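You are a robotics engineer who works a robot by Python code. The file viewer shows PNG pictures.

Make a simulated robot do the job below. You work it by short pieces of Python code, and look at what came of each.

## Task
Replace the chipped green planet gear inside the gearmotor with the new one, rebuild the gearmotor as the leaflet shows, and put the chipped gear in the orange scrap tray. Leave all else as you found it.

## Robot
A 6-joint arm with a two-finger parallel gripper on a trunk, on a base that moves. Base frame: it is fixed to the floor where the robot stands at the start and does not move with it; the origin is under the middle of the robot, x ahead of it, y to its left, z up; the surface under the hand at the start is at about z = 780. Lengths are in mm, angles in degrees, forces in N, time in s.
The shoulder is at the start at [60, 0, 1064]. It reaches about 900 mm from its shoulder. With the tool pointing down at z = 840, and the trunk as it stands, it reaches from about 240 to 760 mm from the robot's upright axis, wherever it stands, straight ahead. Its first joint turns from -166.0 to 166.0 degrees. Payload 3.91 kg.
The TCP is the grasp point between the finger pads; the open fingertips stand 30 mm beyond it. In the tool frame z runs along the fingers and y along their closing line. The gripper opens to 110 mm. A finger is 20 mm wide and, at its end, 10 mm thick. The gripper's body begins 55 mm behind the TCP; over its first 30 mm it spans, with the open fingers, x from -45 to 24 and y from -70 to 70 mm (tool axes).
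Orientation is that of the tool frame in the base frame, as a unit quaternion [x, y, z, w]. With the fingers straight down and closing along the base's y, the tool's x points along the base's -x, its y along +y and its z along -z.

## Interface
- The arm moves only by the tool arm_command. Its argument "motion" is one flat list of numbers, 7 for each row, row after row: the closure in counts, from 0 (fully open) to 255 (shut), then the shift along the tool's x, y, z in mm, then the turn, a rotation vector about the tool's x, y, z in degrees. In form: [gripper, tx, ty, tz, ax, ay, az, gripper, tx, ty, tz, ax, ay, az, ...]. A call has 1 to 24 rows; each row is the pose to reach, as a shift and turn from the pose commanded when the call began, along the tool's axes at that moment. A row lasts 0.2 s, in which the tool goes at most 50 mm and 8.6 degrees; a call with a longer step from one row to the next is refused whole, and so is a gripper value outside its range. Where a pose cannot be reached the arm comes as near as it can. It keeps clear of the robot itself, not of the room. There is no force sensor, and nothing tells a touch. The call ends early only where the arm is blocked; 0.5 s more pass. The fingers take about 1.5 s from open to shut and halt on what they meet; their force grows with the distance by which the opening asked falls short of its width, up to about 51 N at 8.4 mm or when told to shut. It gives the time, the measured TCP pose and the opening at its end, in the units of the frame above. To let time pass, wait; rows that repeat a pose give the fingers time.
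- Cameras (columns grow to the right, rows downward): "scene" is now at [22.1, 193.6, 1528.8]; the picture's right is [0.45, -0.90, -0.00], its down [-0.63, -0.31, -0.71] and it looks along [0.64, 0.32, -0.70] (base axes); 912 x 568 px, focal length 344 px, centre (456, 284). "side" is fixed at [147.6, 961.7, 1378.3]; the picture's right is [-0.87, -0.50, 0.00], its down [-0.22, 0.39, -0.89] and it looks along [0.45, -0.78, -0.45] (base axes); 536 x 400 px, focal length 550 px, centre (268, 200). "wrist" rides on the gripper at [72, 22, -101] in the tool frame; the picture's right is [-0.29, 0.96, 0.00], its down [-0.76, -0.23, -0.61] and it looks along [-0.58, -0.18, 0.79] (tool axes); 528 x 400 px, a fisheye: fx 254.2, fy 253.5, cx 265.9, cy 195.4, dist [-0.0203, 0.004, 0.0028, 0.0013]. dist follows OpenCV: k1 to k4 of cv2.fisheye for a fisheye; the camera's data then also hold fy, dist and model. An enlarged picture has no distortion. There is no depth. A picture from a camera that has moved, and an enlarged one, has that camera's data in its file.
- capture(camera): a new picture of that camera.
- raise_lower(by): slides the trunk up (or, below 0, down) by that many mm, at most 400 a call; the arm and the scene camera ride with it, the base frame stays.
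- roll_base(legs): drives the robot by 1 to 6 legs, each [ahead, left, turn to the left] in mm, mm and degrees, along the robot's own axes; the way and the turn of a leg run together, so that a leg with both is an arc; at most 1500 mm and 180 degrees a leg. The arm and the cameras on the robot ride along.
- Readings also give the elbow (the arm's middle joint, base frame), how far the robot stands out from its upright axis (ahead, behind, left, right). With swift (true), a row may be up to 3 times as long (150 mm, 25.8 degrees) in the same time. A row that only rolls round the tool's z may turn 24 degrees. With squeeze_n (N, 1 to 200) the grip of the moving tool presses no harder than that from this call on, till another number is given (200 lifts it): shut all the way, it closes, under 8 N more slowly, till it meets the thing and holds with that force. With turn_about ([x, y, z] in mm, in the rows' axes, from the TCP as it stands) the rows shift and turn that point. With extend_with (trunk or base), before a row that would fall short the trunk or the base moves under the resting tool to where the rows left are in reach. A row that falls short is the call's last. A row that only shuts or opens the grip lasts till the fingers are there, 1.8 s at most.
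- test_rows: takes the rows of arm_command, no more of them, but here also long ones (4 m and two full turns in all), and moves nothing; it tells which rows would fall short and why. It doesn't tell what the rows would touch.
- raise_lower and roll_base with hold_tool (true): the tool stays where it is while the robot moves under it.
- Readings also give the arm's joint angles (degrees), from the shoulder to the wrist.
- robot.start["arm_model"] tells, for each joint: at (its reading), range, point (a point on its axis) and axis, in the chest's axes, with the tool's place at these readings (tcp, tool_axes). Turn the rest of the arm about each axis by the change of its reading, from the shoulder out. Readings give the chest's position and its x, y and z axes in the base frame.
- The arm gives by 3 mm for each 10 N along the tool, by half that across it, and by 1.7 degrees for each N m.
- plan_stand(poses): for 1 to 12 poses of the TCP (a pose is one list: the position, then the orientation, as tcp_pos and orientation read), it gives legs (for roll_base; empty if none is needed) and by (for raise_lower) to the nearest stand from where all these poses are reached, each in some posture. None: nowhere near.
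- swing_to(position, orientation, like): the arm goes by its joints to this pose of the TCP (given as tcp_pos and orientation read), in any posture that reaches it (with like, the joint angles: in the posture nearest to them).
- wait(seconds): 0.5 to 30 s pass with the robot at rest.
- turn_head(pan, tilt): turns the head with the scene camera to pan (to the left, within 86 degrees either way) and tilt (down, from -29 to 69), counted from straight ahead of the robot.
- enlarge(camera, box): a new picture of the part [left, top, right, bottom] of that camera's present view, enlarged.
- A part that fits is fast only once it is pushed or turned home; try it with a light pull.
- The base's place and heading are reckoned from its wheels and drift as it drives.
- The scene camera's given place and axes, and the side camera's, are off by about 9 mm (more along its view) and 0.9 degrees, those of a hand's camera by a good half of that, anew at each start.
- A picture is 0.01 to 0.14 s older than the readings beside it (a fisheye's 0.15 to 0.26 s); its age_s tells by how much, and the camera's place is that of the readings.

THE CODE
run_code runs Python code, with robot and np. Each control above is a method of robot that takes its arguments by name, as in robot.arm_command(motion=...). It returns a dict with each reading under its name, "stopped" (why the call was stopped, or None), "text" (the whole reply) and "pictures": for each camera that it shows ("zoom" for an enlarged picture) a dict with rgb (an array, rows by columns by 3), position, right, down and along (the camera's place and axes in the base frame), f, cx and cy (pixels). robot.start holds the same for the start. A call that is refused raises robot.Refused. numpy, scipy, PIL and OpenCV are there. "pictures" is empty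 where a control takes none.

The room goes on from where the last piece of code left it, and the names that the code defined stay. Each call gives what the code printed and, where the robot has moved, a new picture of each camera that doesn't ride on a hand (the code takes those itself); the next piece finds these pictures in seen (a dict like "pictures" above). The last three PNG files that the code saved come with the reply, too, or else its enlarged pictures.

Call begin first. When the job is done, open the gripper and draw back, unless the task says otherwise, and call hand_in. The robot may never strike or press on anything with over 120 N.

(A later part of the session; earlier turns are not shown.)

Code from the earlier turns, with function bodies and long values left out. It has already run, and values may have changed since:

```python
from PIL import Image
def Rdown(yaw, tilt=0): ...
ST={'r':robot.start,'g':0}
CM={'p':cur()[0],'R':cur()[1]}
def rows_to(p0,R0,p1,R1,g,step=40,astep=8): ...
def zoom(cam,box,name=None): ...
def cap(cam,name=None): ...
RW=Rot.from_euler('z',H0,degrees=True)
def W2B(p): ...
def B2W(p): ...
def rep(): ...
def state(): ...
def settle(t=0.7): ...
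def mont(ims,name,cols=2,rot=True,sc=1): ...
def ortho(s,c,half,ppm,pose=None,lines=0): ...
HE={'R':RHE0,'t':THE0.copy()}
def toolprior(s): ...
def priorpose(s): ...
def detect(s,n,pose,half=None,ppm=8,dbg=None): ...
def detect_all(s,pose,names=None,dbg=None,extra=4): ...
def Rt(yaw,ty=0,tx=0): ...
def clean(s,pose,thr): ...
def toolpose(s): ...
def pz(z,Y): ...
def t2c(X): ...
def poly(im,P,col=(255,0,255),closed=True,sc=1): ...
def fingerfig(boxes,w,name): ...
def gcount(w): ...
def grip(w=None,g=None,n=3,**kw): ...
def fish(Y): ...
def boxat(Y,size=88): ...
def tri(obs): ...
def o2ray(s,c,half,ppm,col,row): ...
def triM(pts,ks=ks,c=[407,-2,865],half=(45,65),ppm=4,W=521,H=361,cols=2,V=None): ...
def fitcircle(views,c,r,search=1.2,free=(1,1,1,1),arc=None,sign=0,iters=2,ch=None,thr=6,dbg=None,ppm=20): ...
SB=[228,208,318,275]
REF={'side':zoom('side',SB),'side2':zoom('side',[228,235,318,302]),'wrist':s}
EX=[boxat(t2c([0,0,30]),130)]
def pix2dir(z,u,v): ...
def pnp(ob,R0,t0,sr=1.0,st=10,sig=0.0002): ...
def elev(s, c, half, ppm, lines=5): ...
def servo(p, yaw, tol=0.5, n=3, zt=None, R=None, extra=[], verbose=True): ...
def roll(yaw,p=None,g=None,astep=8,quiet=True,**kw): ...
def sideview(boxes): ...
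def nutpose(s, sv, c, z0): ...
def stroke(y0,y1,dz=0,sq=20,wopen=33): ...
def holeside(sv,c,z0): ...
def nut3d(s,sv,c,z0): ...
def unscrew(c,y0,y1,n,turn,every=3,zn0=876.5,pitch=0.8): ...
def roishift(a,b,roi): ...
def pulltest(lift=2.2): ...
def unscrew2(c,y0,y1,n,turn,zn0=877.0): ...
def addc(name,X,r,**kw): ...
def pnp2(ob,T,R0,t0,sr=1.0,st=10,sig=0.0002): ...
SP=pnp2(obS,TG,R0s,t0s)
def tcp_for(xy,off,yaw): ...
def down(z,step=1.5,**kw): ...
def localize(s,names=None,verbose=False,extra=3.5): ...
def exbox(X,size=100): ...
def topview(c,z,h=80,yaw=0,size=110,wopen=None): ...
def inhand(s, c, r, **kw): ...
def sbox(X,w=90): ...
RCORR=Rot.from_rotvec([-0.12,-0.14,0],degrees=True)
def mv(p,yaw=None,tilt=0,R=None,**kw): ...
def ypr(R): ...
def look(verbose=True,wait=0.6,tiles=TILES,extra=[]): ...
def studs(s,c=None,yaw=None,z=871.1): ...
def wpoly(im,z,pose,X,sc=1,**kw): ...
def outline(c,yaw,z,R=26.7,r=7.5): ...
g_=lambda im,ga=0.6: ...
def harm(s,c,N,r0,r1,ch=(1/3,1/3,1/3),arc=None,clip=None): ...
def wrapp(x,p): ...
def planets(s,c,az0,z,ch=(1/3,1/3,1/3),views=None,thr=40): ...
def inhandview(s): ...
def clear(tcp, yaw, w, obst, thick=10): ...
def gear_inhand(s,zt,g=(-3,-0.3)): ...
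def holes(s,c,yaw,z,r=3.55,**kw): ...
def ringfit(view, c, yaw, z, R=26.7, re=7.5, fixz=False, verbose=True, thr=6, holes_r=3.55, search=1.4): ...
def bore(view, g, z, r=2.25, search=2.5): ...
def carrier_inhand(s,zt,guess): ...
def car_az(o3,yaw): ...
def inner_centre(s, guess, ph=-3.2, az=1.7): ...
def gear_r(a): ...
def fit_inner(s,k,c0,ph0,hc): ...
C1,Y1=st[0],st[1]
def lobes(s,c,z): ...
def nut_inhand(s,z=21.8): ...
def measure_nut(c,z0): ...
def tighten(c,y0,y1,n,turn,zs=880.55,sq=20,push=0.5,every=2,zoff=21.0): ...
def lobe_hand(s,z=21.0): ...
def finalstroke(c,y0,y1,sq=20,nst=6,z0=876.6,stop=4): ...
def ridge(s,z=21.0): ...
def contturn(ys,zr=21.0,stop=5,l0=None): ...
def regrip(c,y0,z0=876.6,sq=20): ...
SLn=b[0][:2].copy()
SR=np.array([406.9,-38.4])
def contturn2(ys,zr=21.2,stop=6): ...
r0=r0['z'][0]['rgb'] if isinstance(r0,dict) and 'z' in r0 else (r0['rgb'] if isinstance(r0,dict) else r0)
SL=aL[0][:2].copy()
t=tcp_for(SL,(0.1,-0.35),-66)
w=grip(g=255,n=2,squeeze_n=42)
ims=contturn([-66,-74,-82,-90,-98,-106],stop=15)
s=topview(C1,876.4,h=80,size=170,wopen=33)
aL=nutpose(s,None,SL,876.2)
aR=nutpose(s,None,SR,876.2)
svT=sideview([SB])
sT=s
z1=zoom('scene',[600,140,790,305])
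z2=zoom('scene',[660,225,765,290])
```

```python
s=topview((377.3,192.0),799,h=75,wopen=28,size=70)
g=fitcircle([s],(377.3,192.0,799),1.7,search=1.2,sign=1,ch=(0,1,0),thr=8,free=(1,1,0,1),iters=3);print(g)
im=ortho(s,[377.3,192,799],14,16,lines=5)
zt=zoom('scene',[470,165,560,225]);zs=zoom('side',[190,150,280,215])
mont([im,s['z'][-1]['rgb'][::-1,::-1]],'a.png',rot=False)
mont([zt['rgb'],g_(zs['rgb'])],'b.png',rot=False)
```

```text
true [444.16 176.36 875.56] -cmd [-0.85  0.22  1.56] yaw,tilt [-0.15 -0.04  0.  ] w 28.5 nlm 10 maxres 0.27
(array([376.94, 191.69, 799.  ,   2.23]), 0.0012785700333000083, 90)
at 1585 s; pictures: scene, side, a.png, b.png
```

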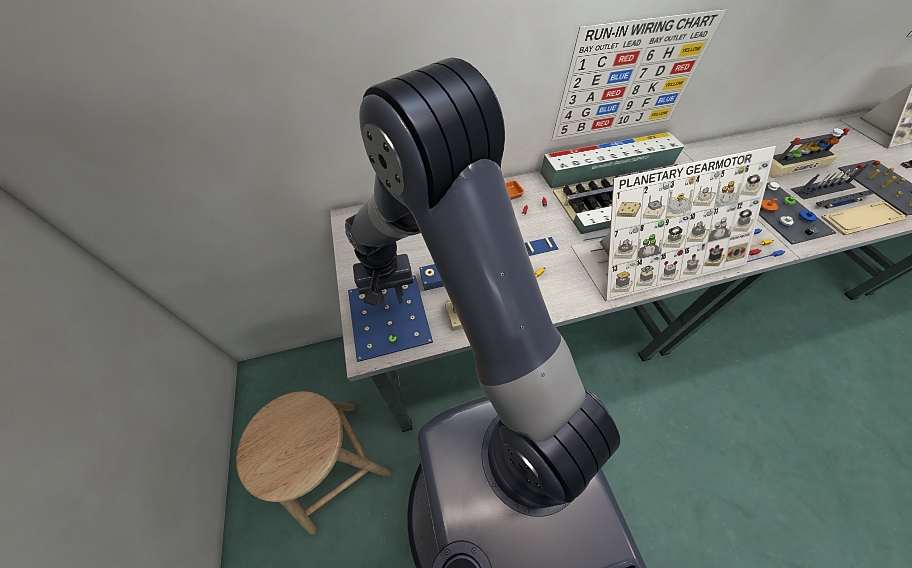

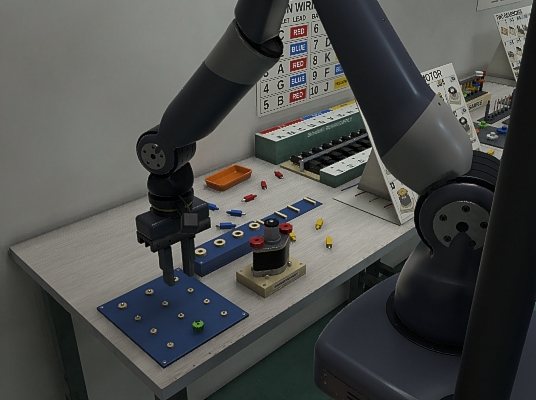

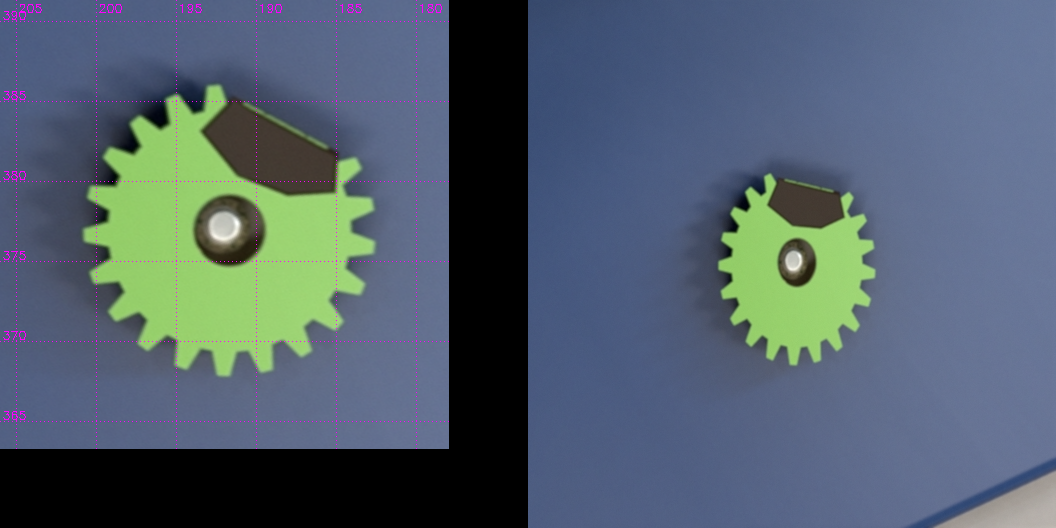

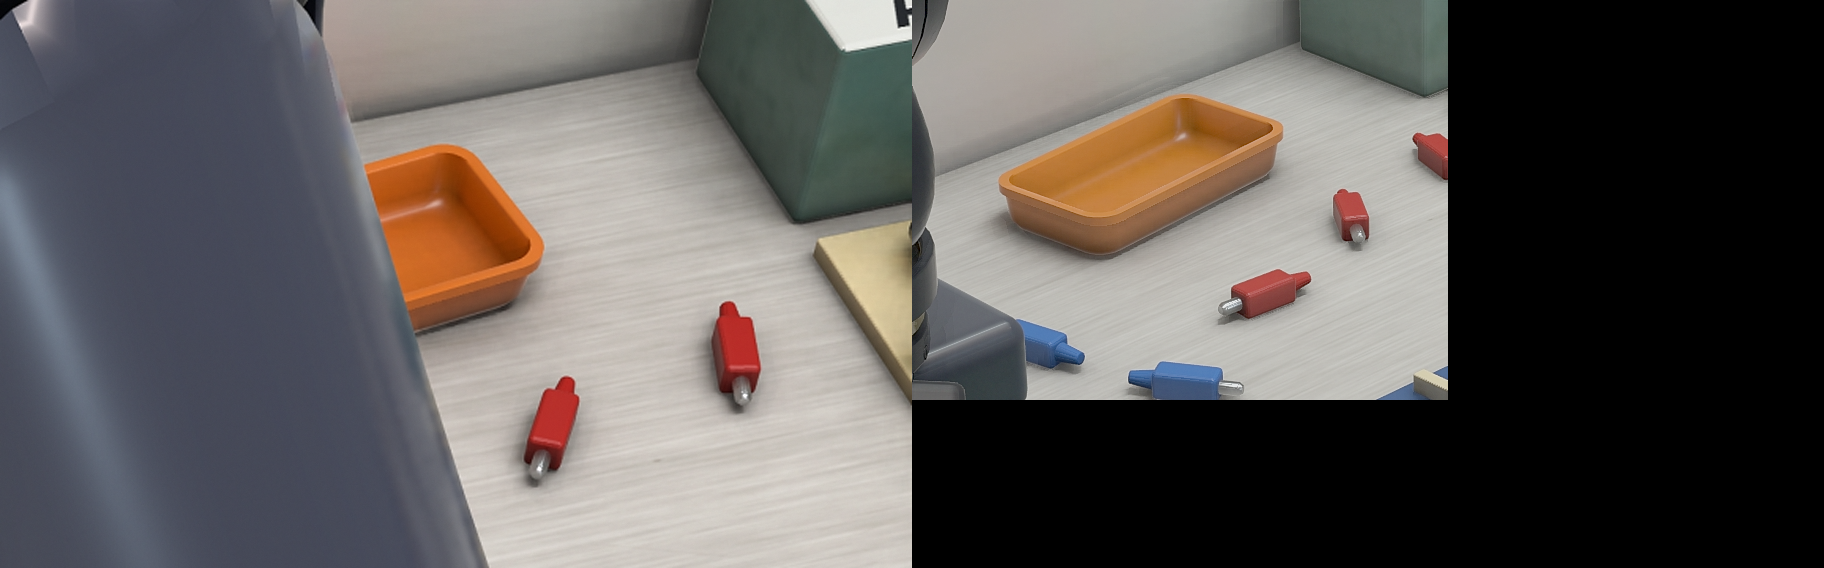

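```python
GC=g[0][:2].copy()
sv={'z':[zs],'pose':SP}
im=ortho(sv,[810,-228,800],100,4,lines=20)
Image.fromarray(g_(im)).save('a.png')
def test(pW,yaw,tilt):
    Rb=RW*RCORR*Rdown(yaw,tilt);rows=[]
    for p,R in [(W2B([pW[0]-60,pW[1]+10,960]),Rb),(W2B([pW[0],pW[1],pW[2]+60]),Rb),(W2B(pW),Rb)]:
        n,dp,dr=rows_to(CM['p'],CM['R'],p,R,0);rows+=[ST['g']]+list(dp)+list(dr)
    r=robot.test_rows(motion=[float(x) for x in rows]);return r['text']
print(Rdown(0,20).apply([0,0,1]))
for tl in (0,-10,-15,-20,-25,-30):
    print(tl,Rdown(-5,tl).apply([0,0,1]),test([800,-205,815],-5,tl)[:400])
```

```text
[-0.34  0.   -0.94]
0 [ 0.  0. -1.] would fall short: row 1, 2, 3 (row 1: joint 3 at its end (1 is at the shoulder); short by 21.0 mm and 0.0 degrees; no clear posture reaches the last pose from here; it does with the base 200.0 mm ahead and 0.0 to the left; with extend_with the robot looks for a place from which the rows are in reach)
-10 [ 0.17 -0.02 -0.98] would fall short: row 2, 3 (row 2: joint 3 at its end (1 is at the shoulder); short by 65.0 mm and 0.0 degrees; no clear posture reaches the last pose from here; it does with the base 100.0 mm ahead and 0.0 to the left; it does with the tool turned by [-11.0, -28.0, 0.0] degrees about the base axes; with extend_with the robot looks for a place from which the rows are in reach)
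-15 [ 0.26 -0.02 -0.97] would fall short: row 2, 3 (row 2: joint 3 at its end (1 is at the shoulder); short by 31.0 mm and 0.0 degrees; no clear posture reaches the last pose from here; it does with the base 100.0 mm ahead and 0.0 to the left; it does with the tool turned by [-11.0, -28.0, 0.0] degrees about the base axes; with extend_with the robot looks for a place from which the rows are in reach)
-20 [ 0.34 -0.03 -0.94] would fall short: row 3 (row 3: joint 3 at its end (1 is at the shoulder); short by 10.0 mm and 0.0 degrees; the last pose is in reach with the trunk moved by -50.0 mm; with extend_with the robot looks for a place from which the rows are in reach)
-25 [ 0.42 -0.04 -0.91] every row is in reach
-30 [ 0.5  -0.04 -0.87] every row is in reach
at 1585 s; pictures: scene, side, a.png
```

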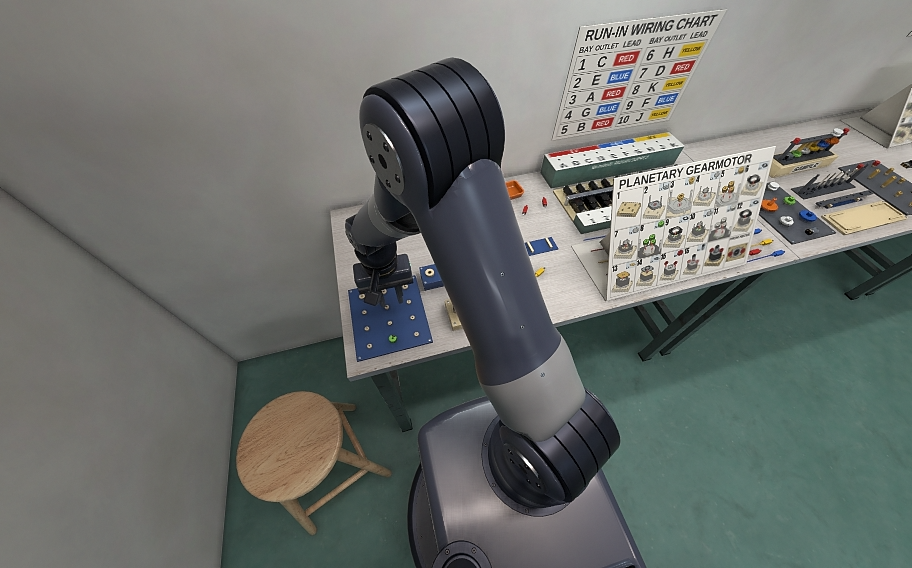

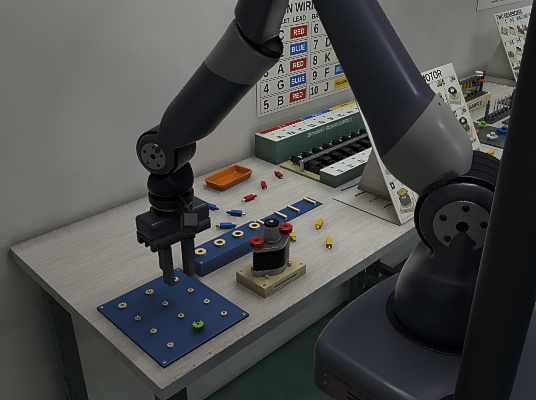

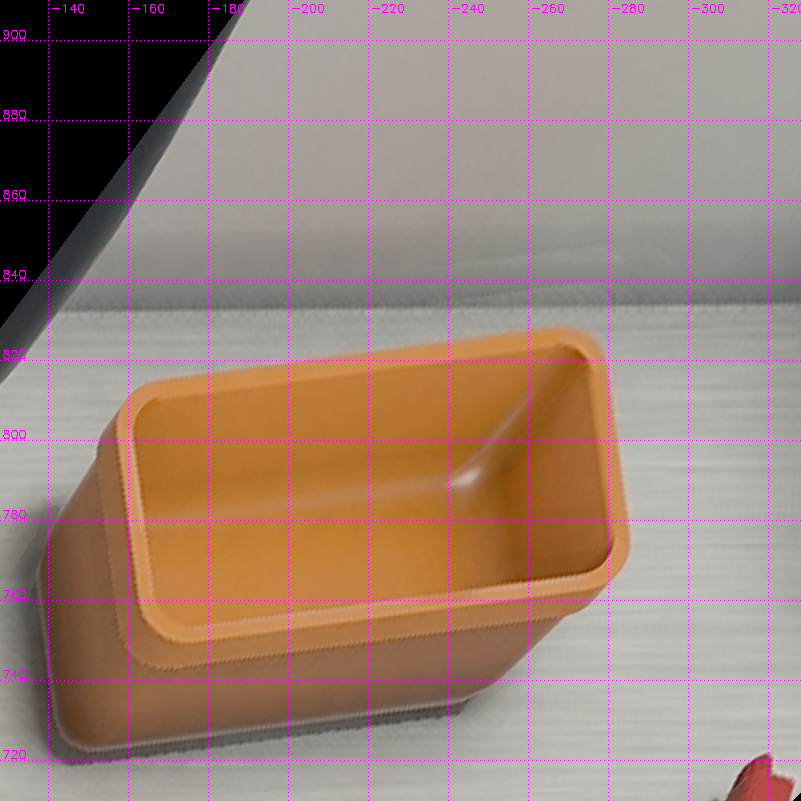

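```python
tt=tcp_for(GC,(0,-0.3),0)
mv([tt[0],tt[1],860],0,quiet=True)
mv([tt[0],tt[1],842],0,step=8,quiet=True)
s=servo([*tt,840],0,tol=0.7,zt=2,n=2,extra=EX)
c=B2W(CM['p']);down(821.8-(s['tp'][2]-s['cp'][2]),step=4)
s=servo([*tt,821.3],0,tol=0.8,zt=0.7,n=2,extra=EX)
w=grip(g=255,n=2,squeeze_n=12);print(w)
s2=look(extra=EX)
c=B2W(CM['p']);down(c[2]+12,step=2);down(850,step=6)
s3=look(extra=EX);print(s3['w'])
zt_=s2['tp'][2]-799;print(zt_);gear_inhand(s3,zt_,(0,-0.3))
mont([s2['z'][-1]['rgb'],s3['z'][-1]['rgb']],'a.png')
```

```text
true [377.69 191.37 842.7 ] -cmd [ 0.75 -0.61  0.7 ] yaw,tilt [-0.17  0.05  0.06] w 28.5 nlm 8 maxres 0.36
true [376.86 191.33 840.16] -cmd [ 0.56 -1.17  0.45] yaw,tilt [-0.16  0.14 -0.  ] w 28.5 nlm 8 maxres 0.36
true [376.95 190.82 821.27] -cmd [ 0.65 -1.69 -0.08] yaw,tilt [-0.28 -0.06  0.01] w 28.5 nlm 6 maxres 0.36
true [377.18 192.12 821.31] -cmd [ 0.88 -1.39 -0.04] yaw,tilt [-0.27  0.01  0.05] w 28.5 nlm 7 maxres 0.36
15.5
true [377.19 191.95 821.42] -cmd [ 0.89 -1.56  0.07] yaw,tilt [-0.36  0.09 -0.01] w 15.5 nlm 5 maxres 0.39
true [377.22 191.55 849.9 ] -cmd [ 0.92 -1.96 -0.1 ] yaw,tilt [-0.14  0.35  0.08] w 15.5 nlm 7 maxres 0.29
15.5
22.41884998772025
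inhand (array([-0.34, -0.35, 22.42,  2.23]), 0.002778329301835969, 90)
at 1597 s; pictures: scene, side, a.png
```

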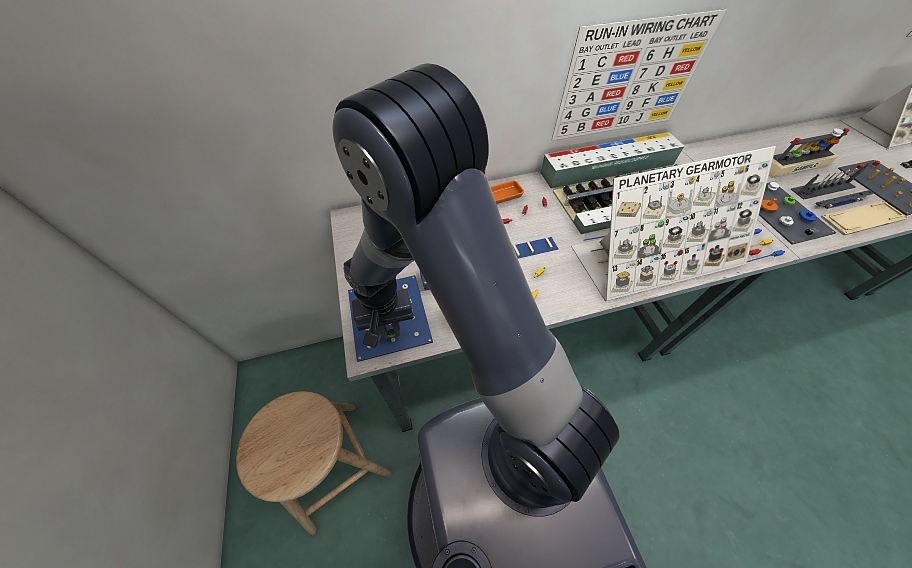

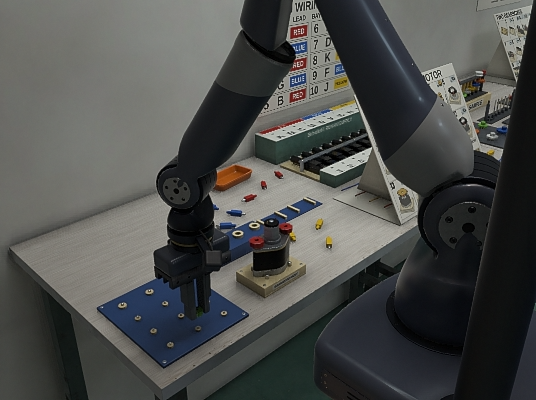

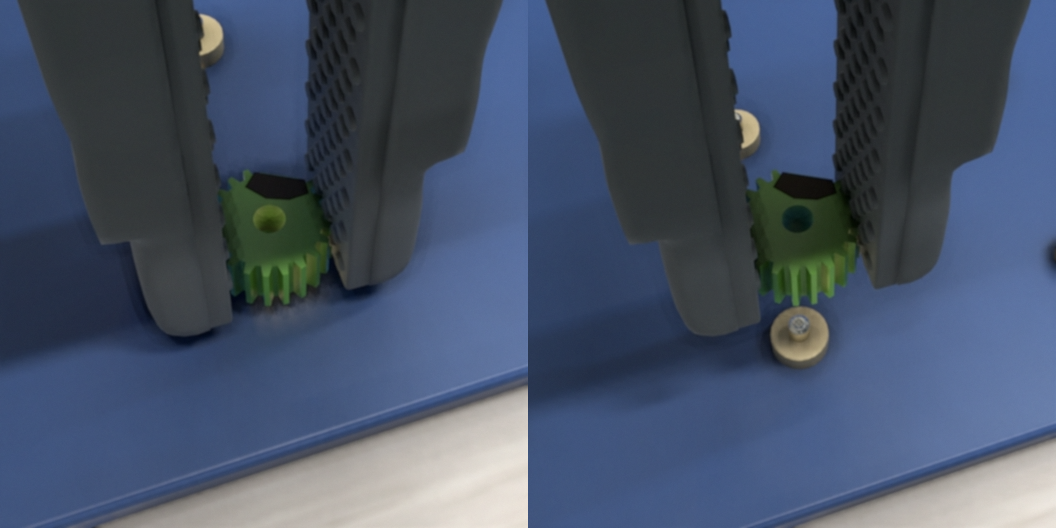

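```python
down(965,step=30)
mv([540,130,965],0,quiet=True)
mv([700,-150,950],0,tilt=-26,step=30,astep=4,quiet=True)
print(test([779,-215,812],0,-26))
mv([765,-215,885],0,tilt=-26,step=15,quiet=True)
settle(0.6)
s=state();print(s['p'],s['cp'],s['J'],s['w'],s['ch'])
full=cap('wrist')
s['z']=[zoom('wrist',[150,90,400,340])];s['pose']=(s['cR']*HE['R'],s['cp']+s['cR'].apply(HE['t']))
sv=sideview([[180,130,280,205]])
im=ortho(s,[790,-220,800],80,4,lines=20)
im2=ortho(sv,[790,-220,800],80,4,lines=20)
mont([s['z'][0]['rgb'][::-1,::-1],g_(sv['z'][0]['rgb']),im,g_(im2)],'a.png',rot=False)
```

```text
every row is in reach
[ 764.41 -214.57  882.5 ] [ 765. -215.  885.] [19.1, 73.1, 0.0, 34.6, 11.0, 47.9, -24.5] 15.6 [184.3, 334.3, 1063.1]
at 1606 s; pictures: scene, side, a.png
```

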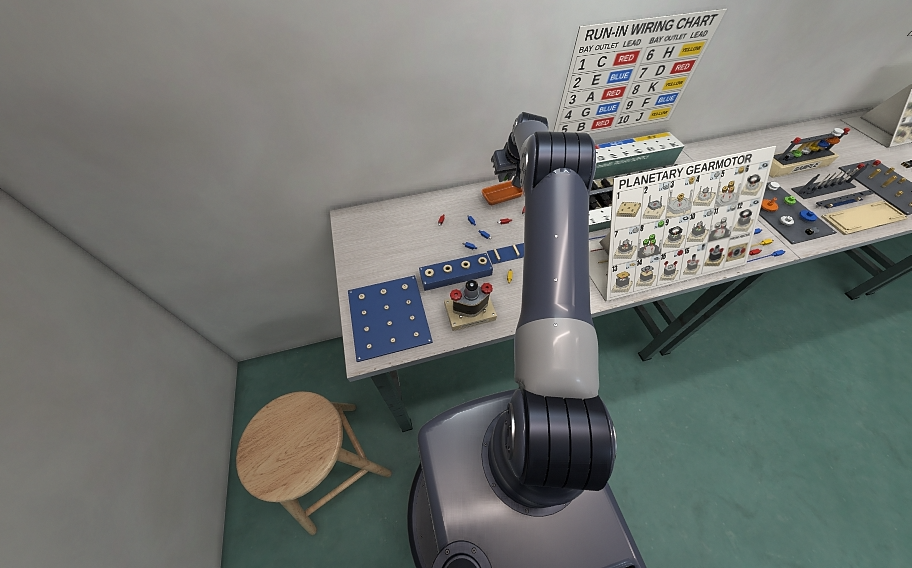

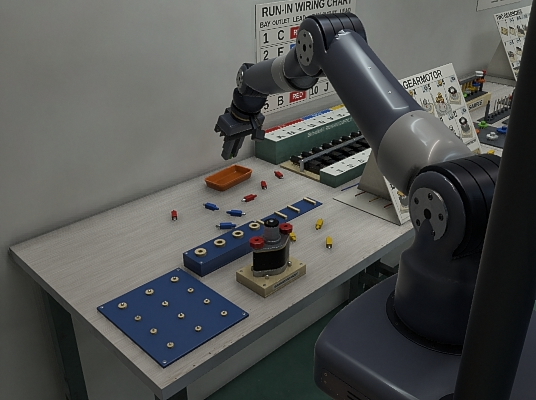

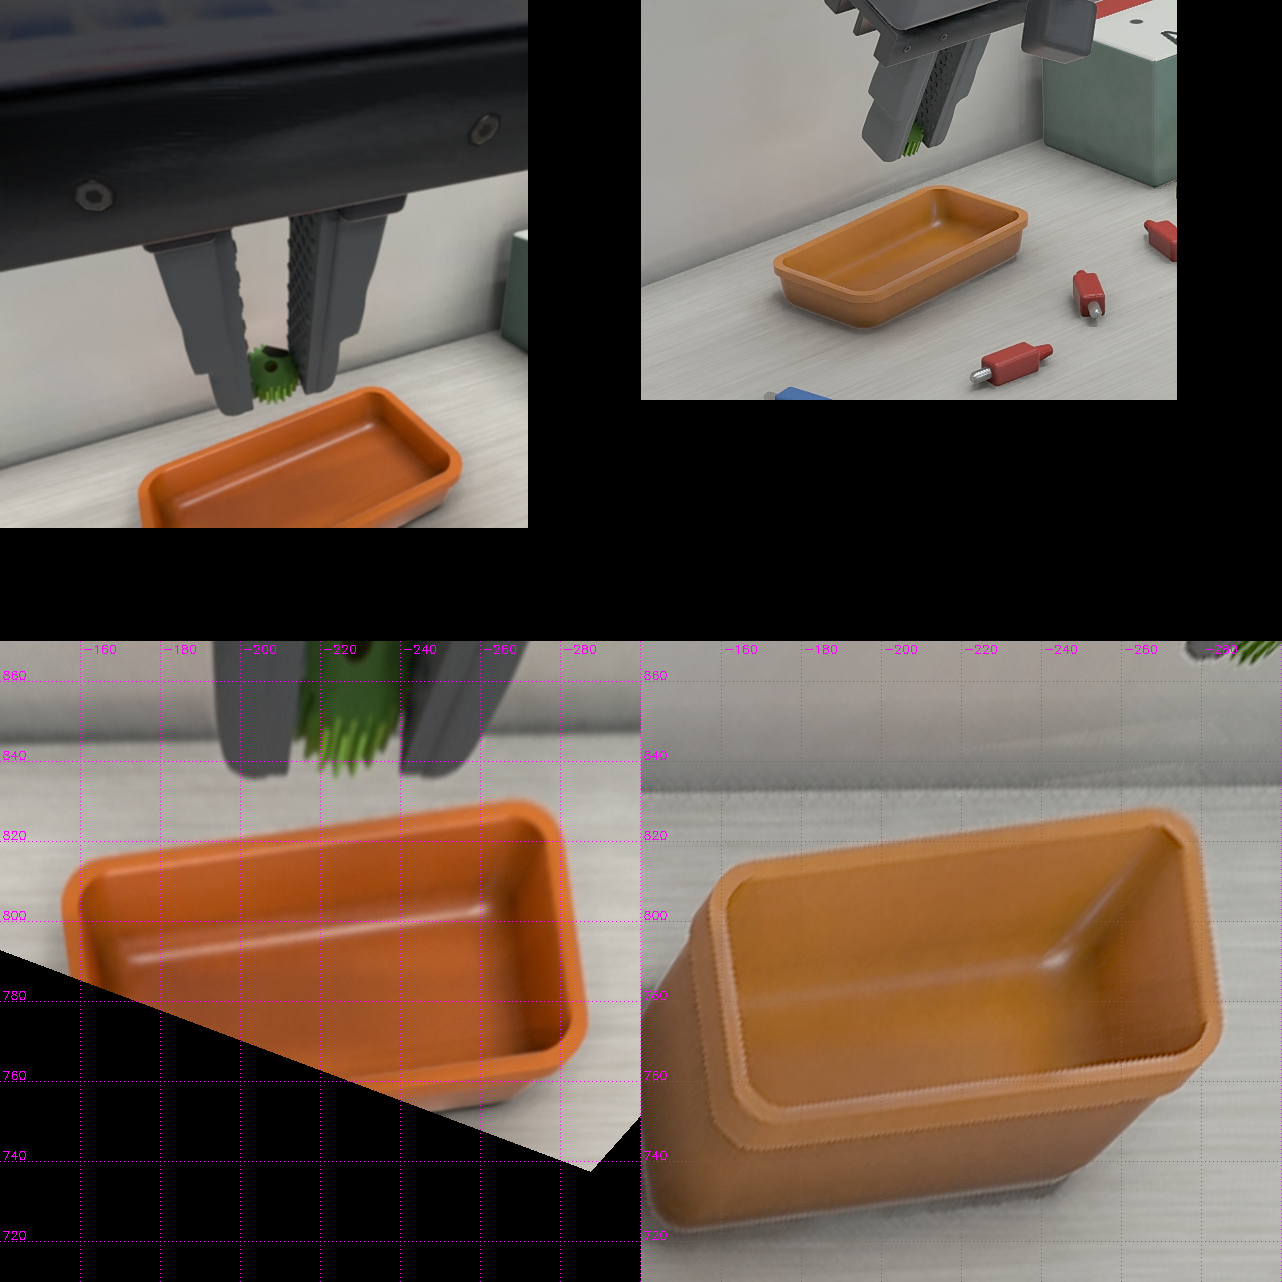

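```python
mv([779.5,-218,860],0,tilt=-26,step=8,quiet=True)
mv([779.5,-218,828],0,tilt=-26,step=5,quiet=True)
settle(0.6)
def trayview():
    s=state();print(s['p'],s['cp'],s['w'],ypr(s['R']))
    s['z']=[zoom('wrist',[176,70,376,270])];s['pose']=(s['cR']*HE['R'],s['p']+s['cR'].apply(HE['t']))
    sv=sideview([[195,145,265,197]]);return s,sv
s,sv=trayview()
gc=s['p']+s['cR'].apply([-0.3,-0.35,27.4]);print('gear centre',gc,'lowest',(s['p']+s['cR'].apply([8.7,-0.35,32.4])))
mont([s['z'][0]['rgb'][::-1,::-1],g_(sv['z'][0]['rgb'])],'a.png',rot=False)
```

```text
[ 780.68 -219.95  827.3 ] [ 779.5 -218.   828. ] 15.6 [ -0.22  -0.27 -26.18]
gear centre [ 793.02 -220.35  802.84] lowest [ 787.15 -220.36  794.38]
at 1609 s; pictures: scene, side, a.png
```

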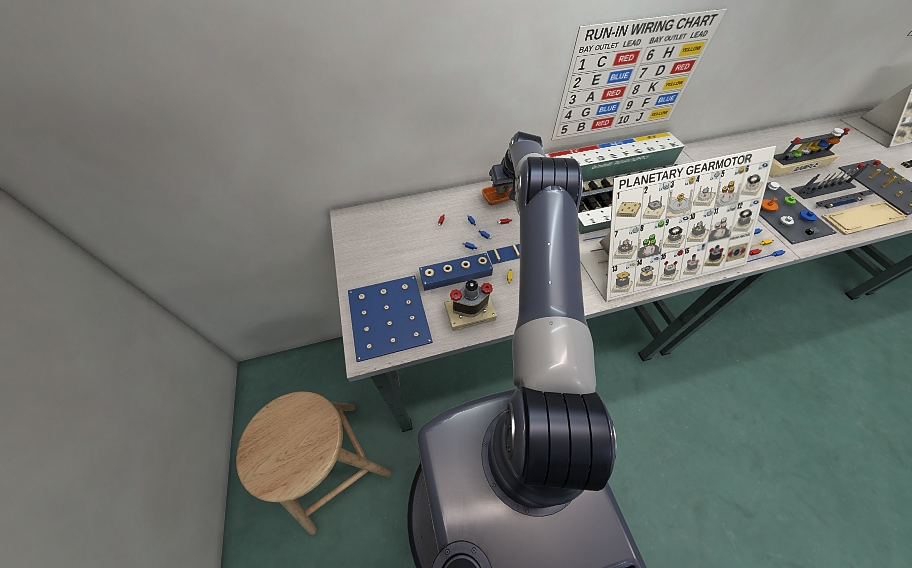

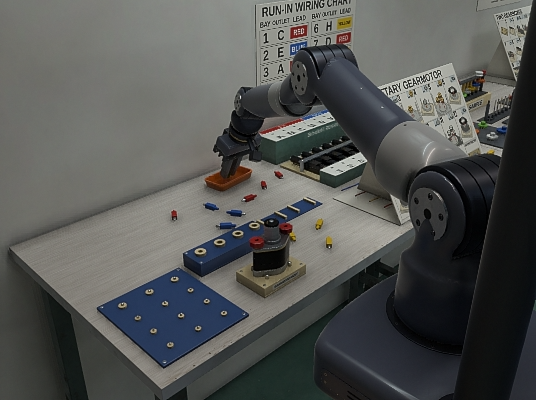

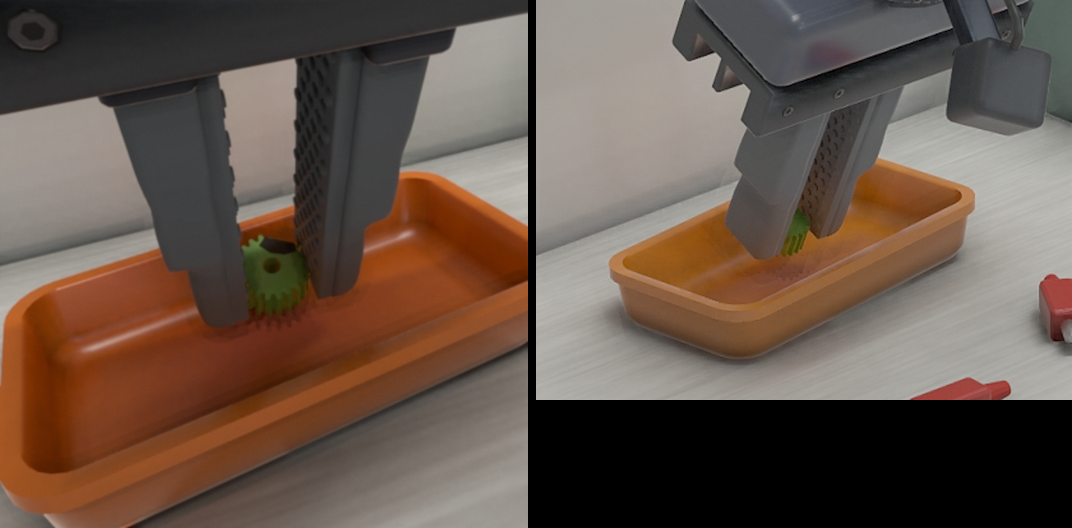

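```python
mv([779.0,-218,817.3],0,tilt=-26,step=2,quiet=True)
settle(0.6)
s,sv=trayview()
gc=s['p']+s['cR'].apply([-0.3,-0.35,27.4]);print('gear centre',gc,'lowest',(s['p']+s['cR'].apply([8.7,-0.35,32.4])))
mont([s['z'][0]['rgb'][::-1,::-1],g_(sv['z'][0]['rgb'])],'a.png',rot=False)
```

```text
[ 779.49 -217.58  817.7 ] [ 779.  -218.   817.3] 15.6 [ -0.1   -0.21 -26.41]
gear centre [ 791.83 -217.98  793.24] lowest [ 785.96 -218.    784.78]
at 1611 s; pictures: scene, side, a.png
```

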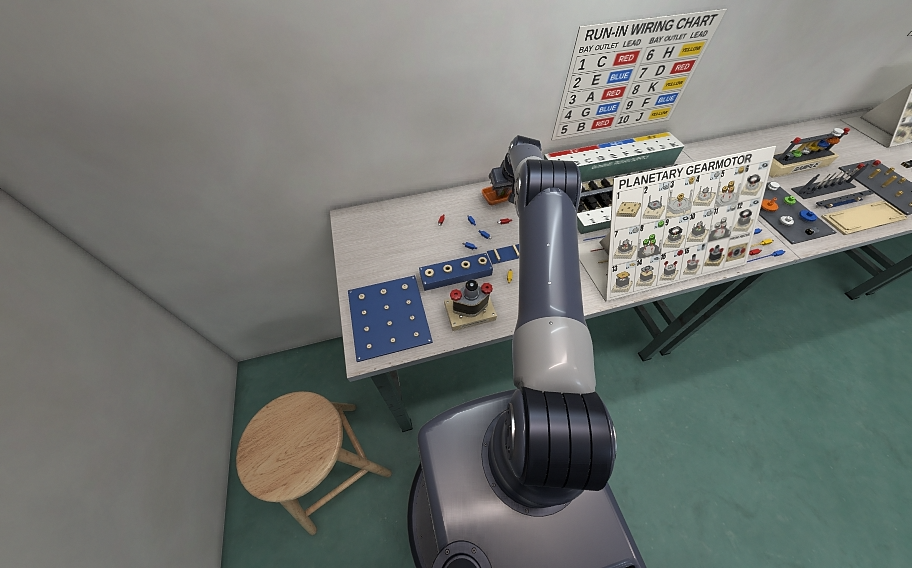

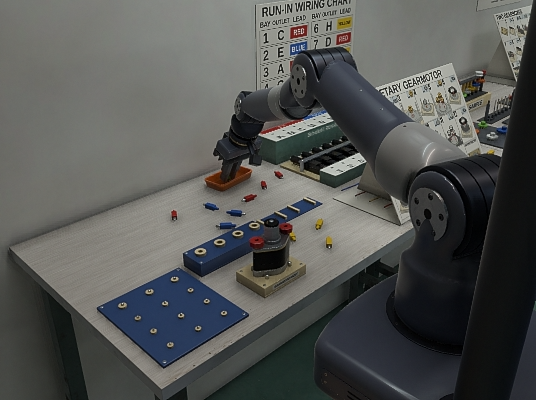

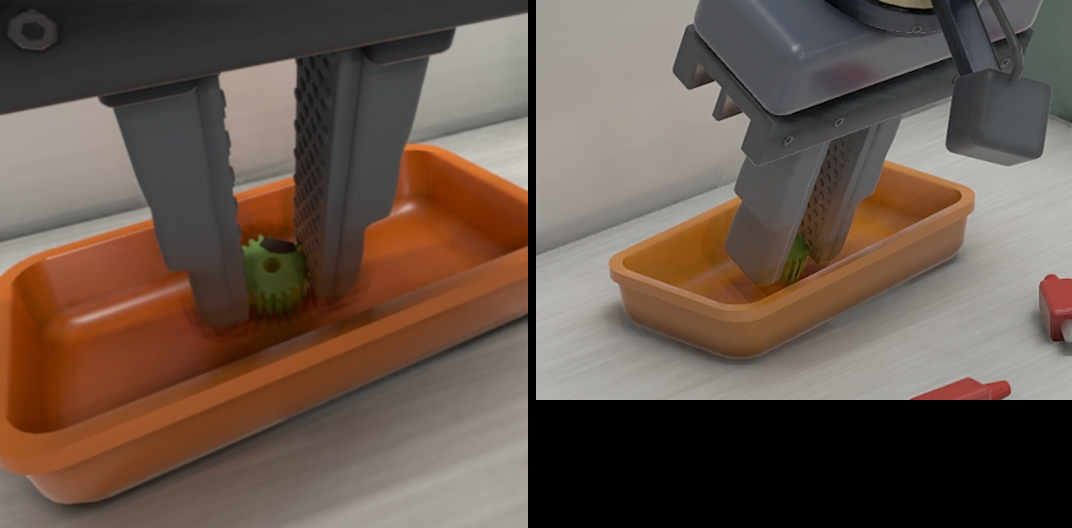

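```python
grip(28,n=3);settle(0.6)
s0,sv0=trayview()
mv([777,-218,835],0,tilt=-26,step=4,quiet=True)
mv([770,-217,880],0,tilt=-26,step=12,quiet=True)
settle(0.6)
s=state();z=zoom('wrist',[150,10,370,230]);sv=sideview([[195,145,265,197]])
mont([s0['z'][0]['rgb'][::-1,::-1],g_(sv0['z'][0]['rgb']),z['rgb'][::-1,::-1],g_(sv['z'][0]['rgb'])],'a.png',rot=False)
```

```text
[ 779.67 -217.84  815.3 ] [ 779.  -218.   817.3] 28.4 [ -0.15   0.04 -25.78]
at 1616 s; pictures: scene, side, a.png
```

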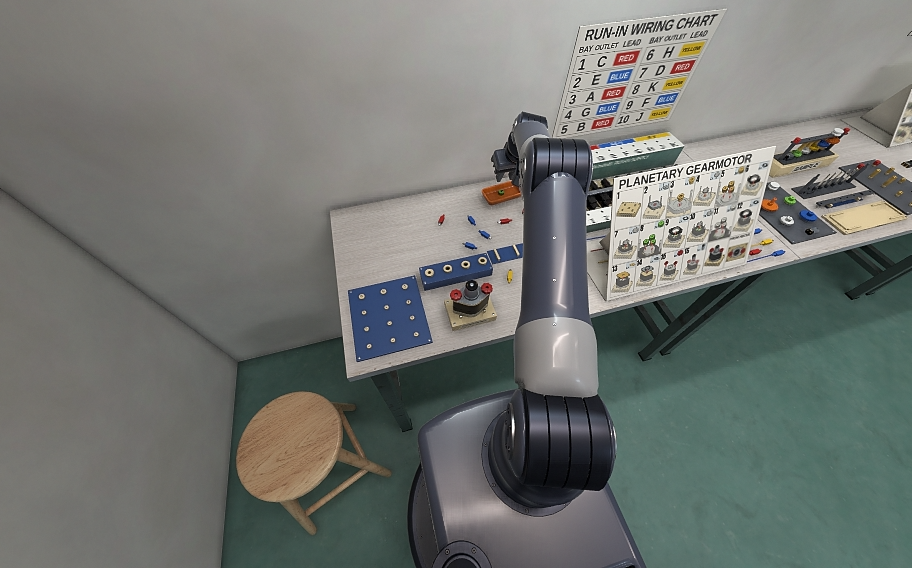

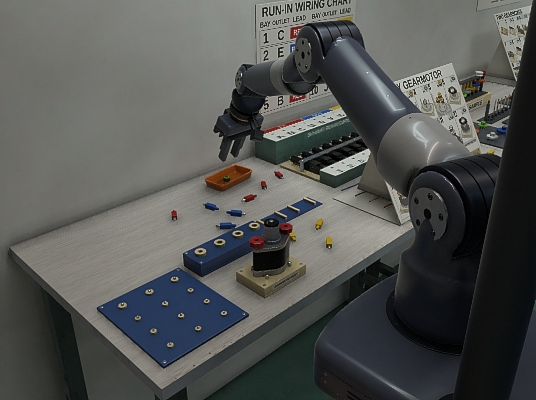

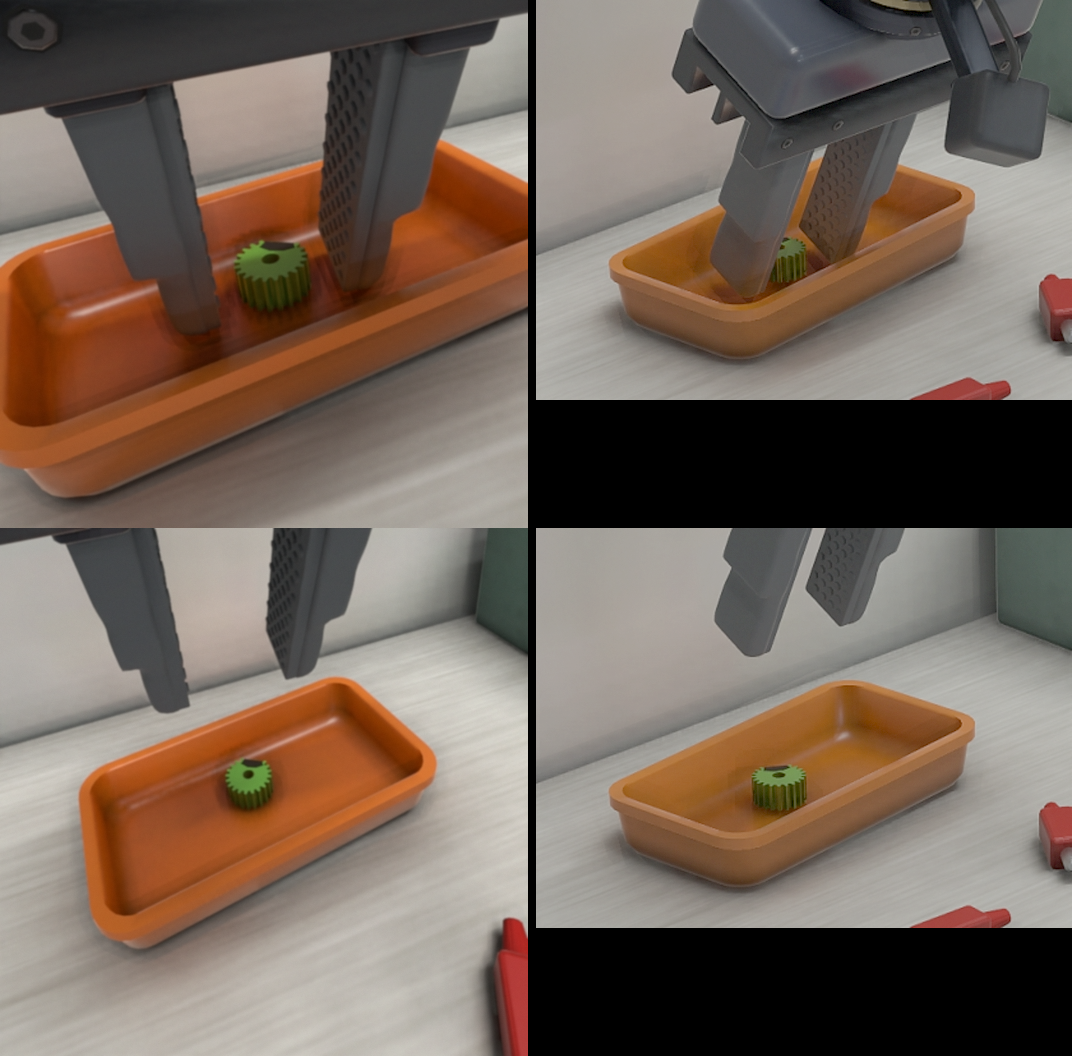

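```python
mv([700,-150,960],0,tilt=-26,step=25,quiet=True)
mv([520,130,1030],0,step=30,astep=4,quiet=True)
grip(g=0,n=3,squeeze_n=200)
mv([450,230,1050],0,step=30,quiet=True)
settle(2)
print(state()['p'],state()['w'])
a=robot.start['pictures']['side']['rgb'];b=cap('side')['rgb']
sv=sideview([SB])
mont([g_(a),g_(b),g_(r0),g_(sv['z'][0]['rgb'])],'a.png',rot=False,sc=1.4)
```

```text
[ 450.29  229.27 1049.1 ] 109.5
at 1627 s; pictures: scene, side, a.png
```

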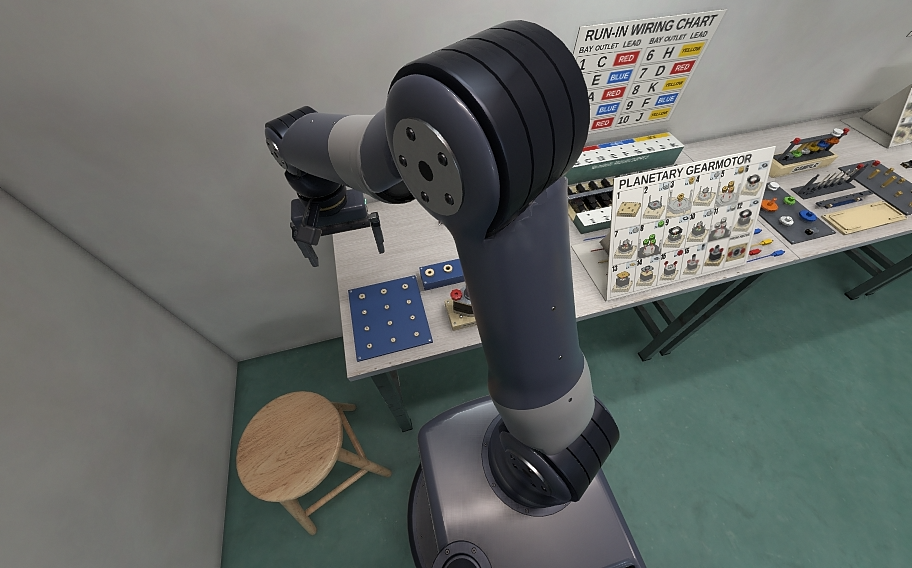

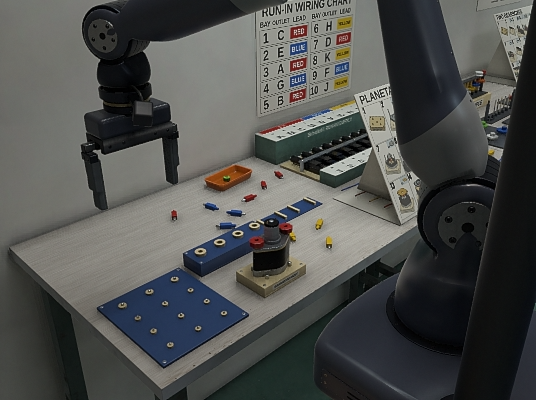

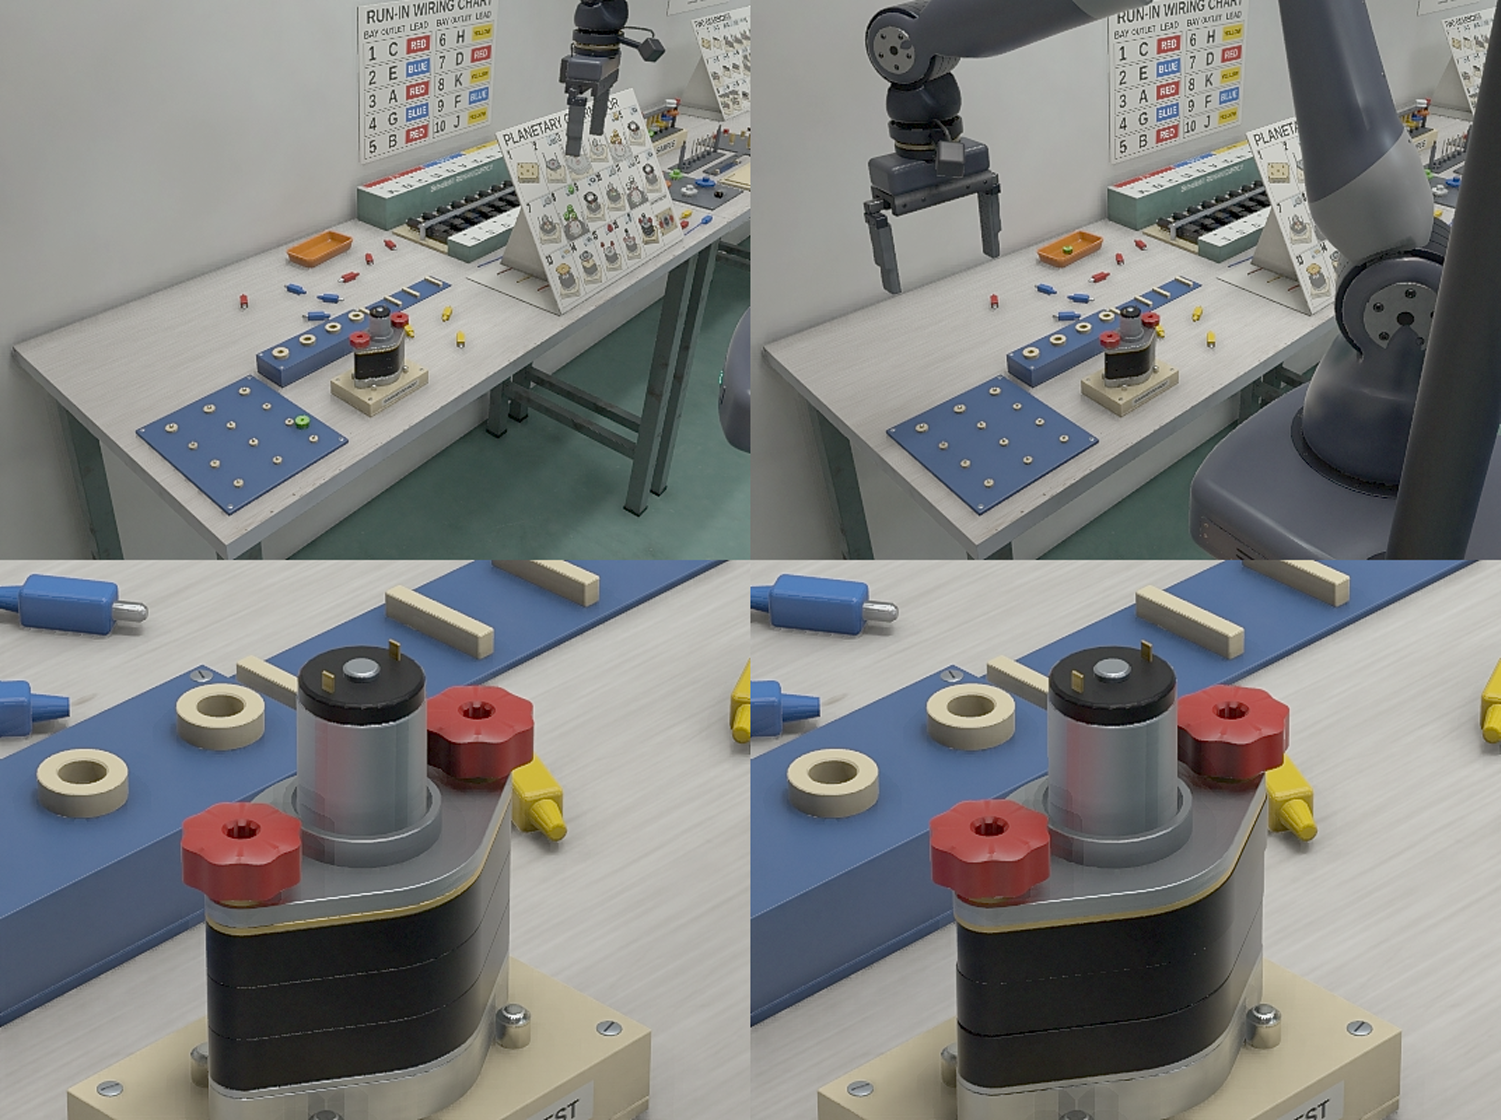

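Request:
hand_in()

```text
Handed in.
```

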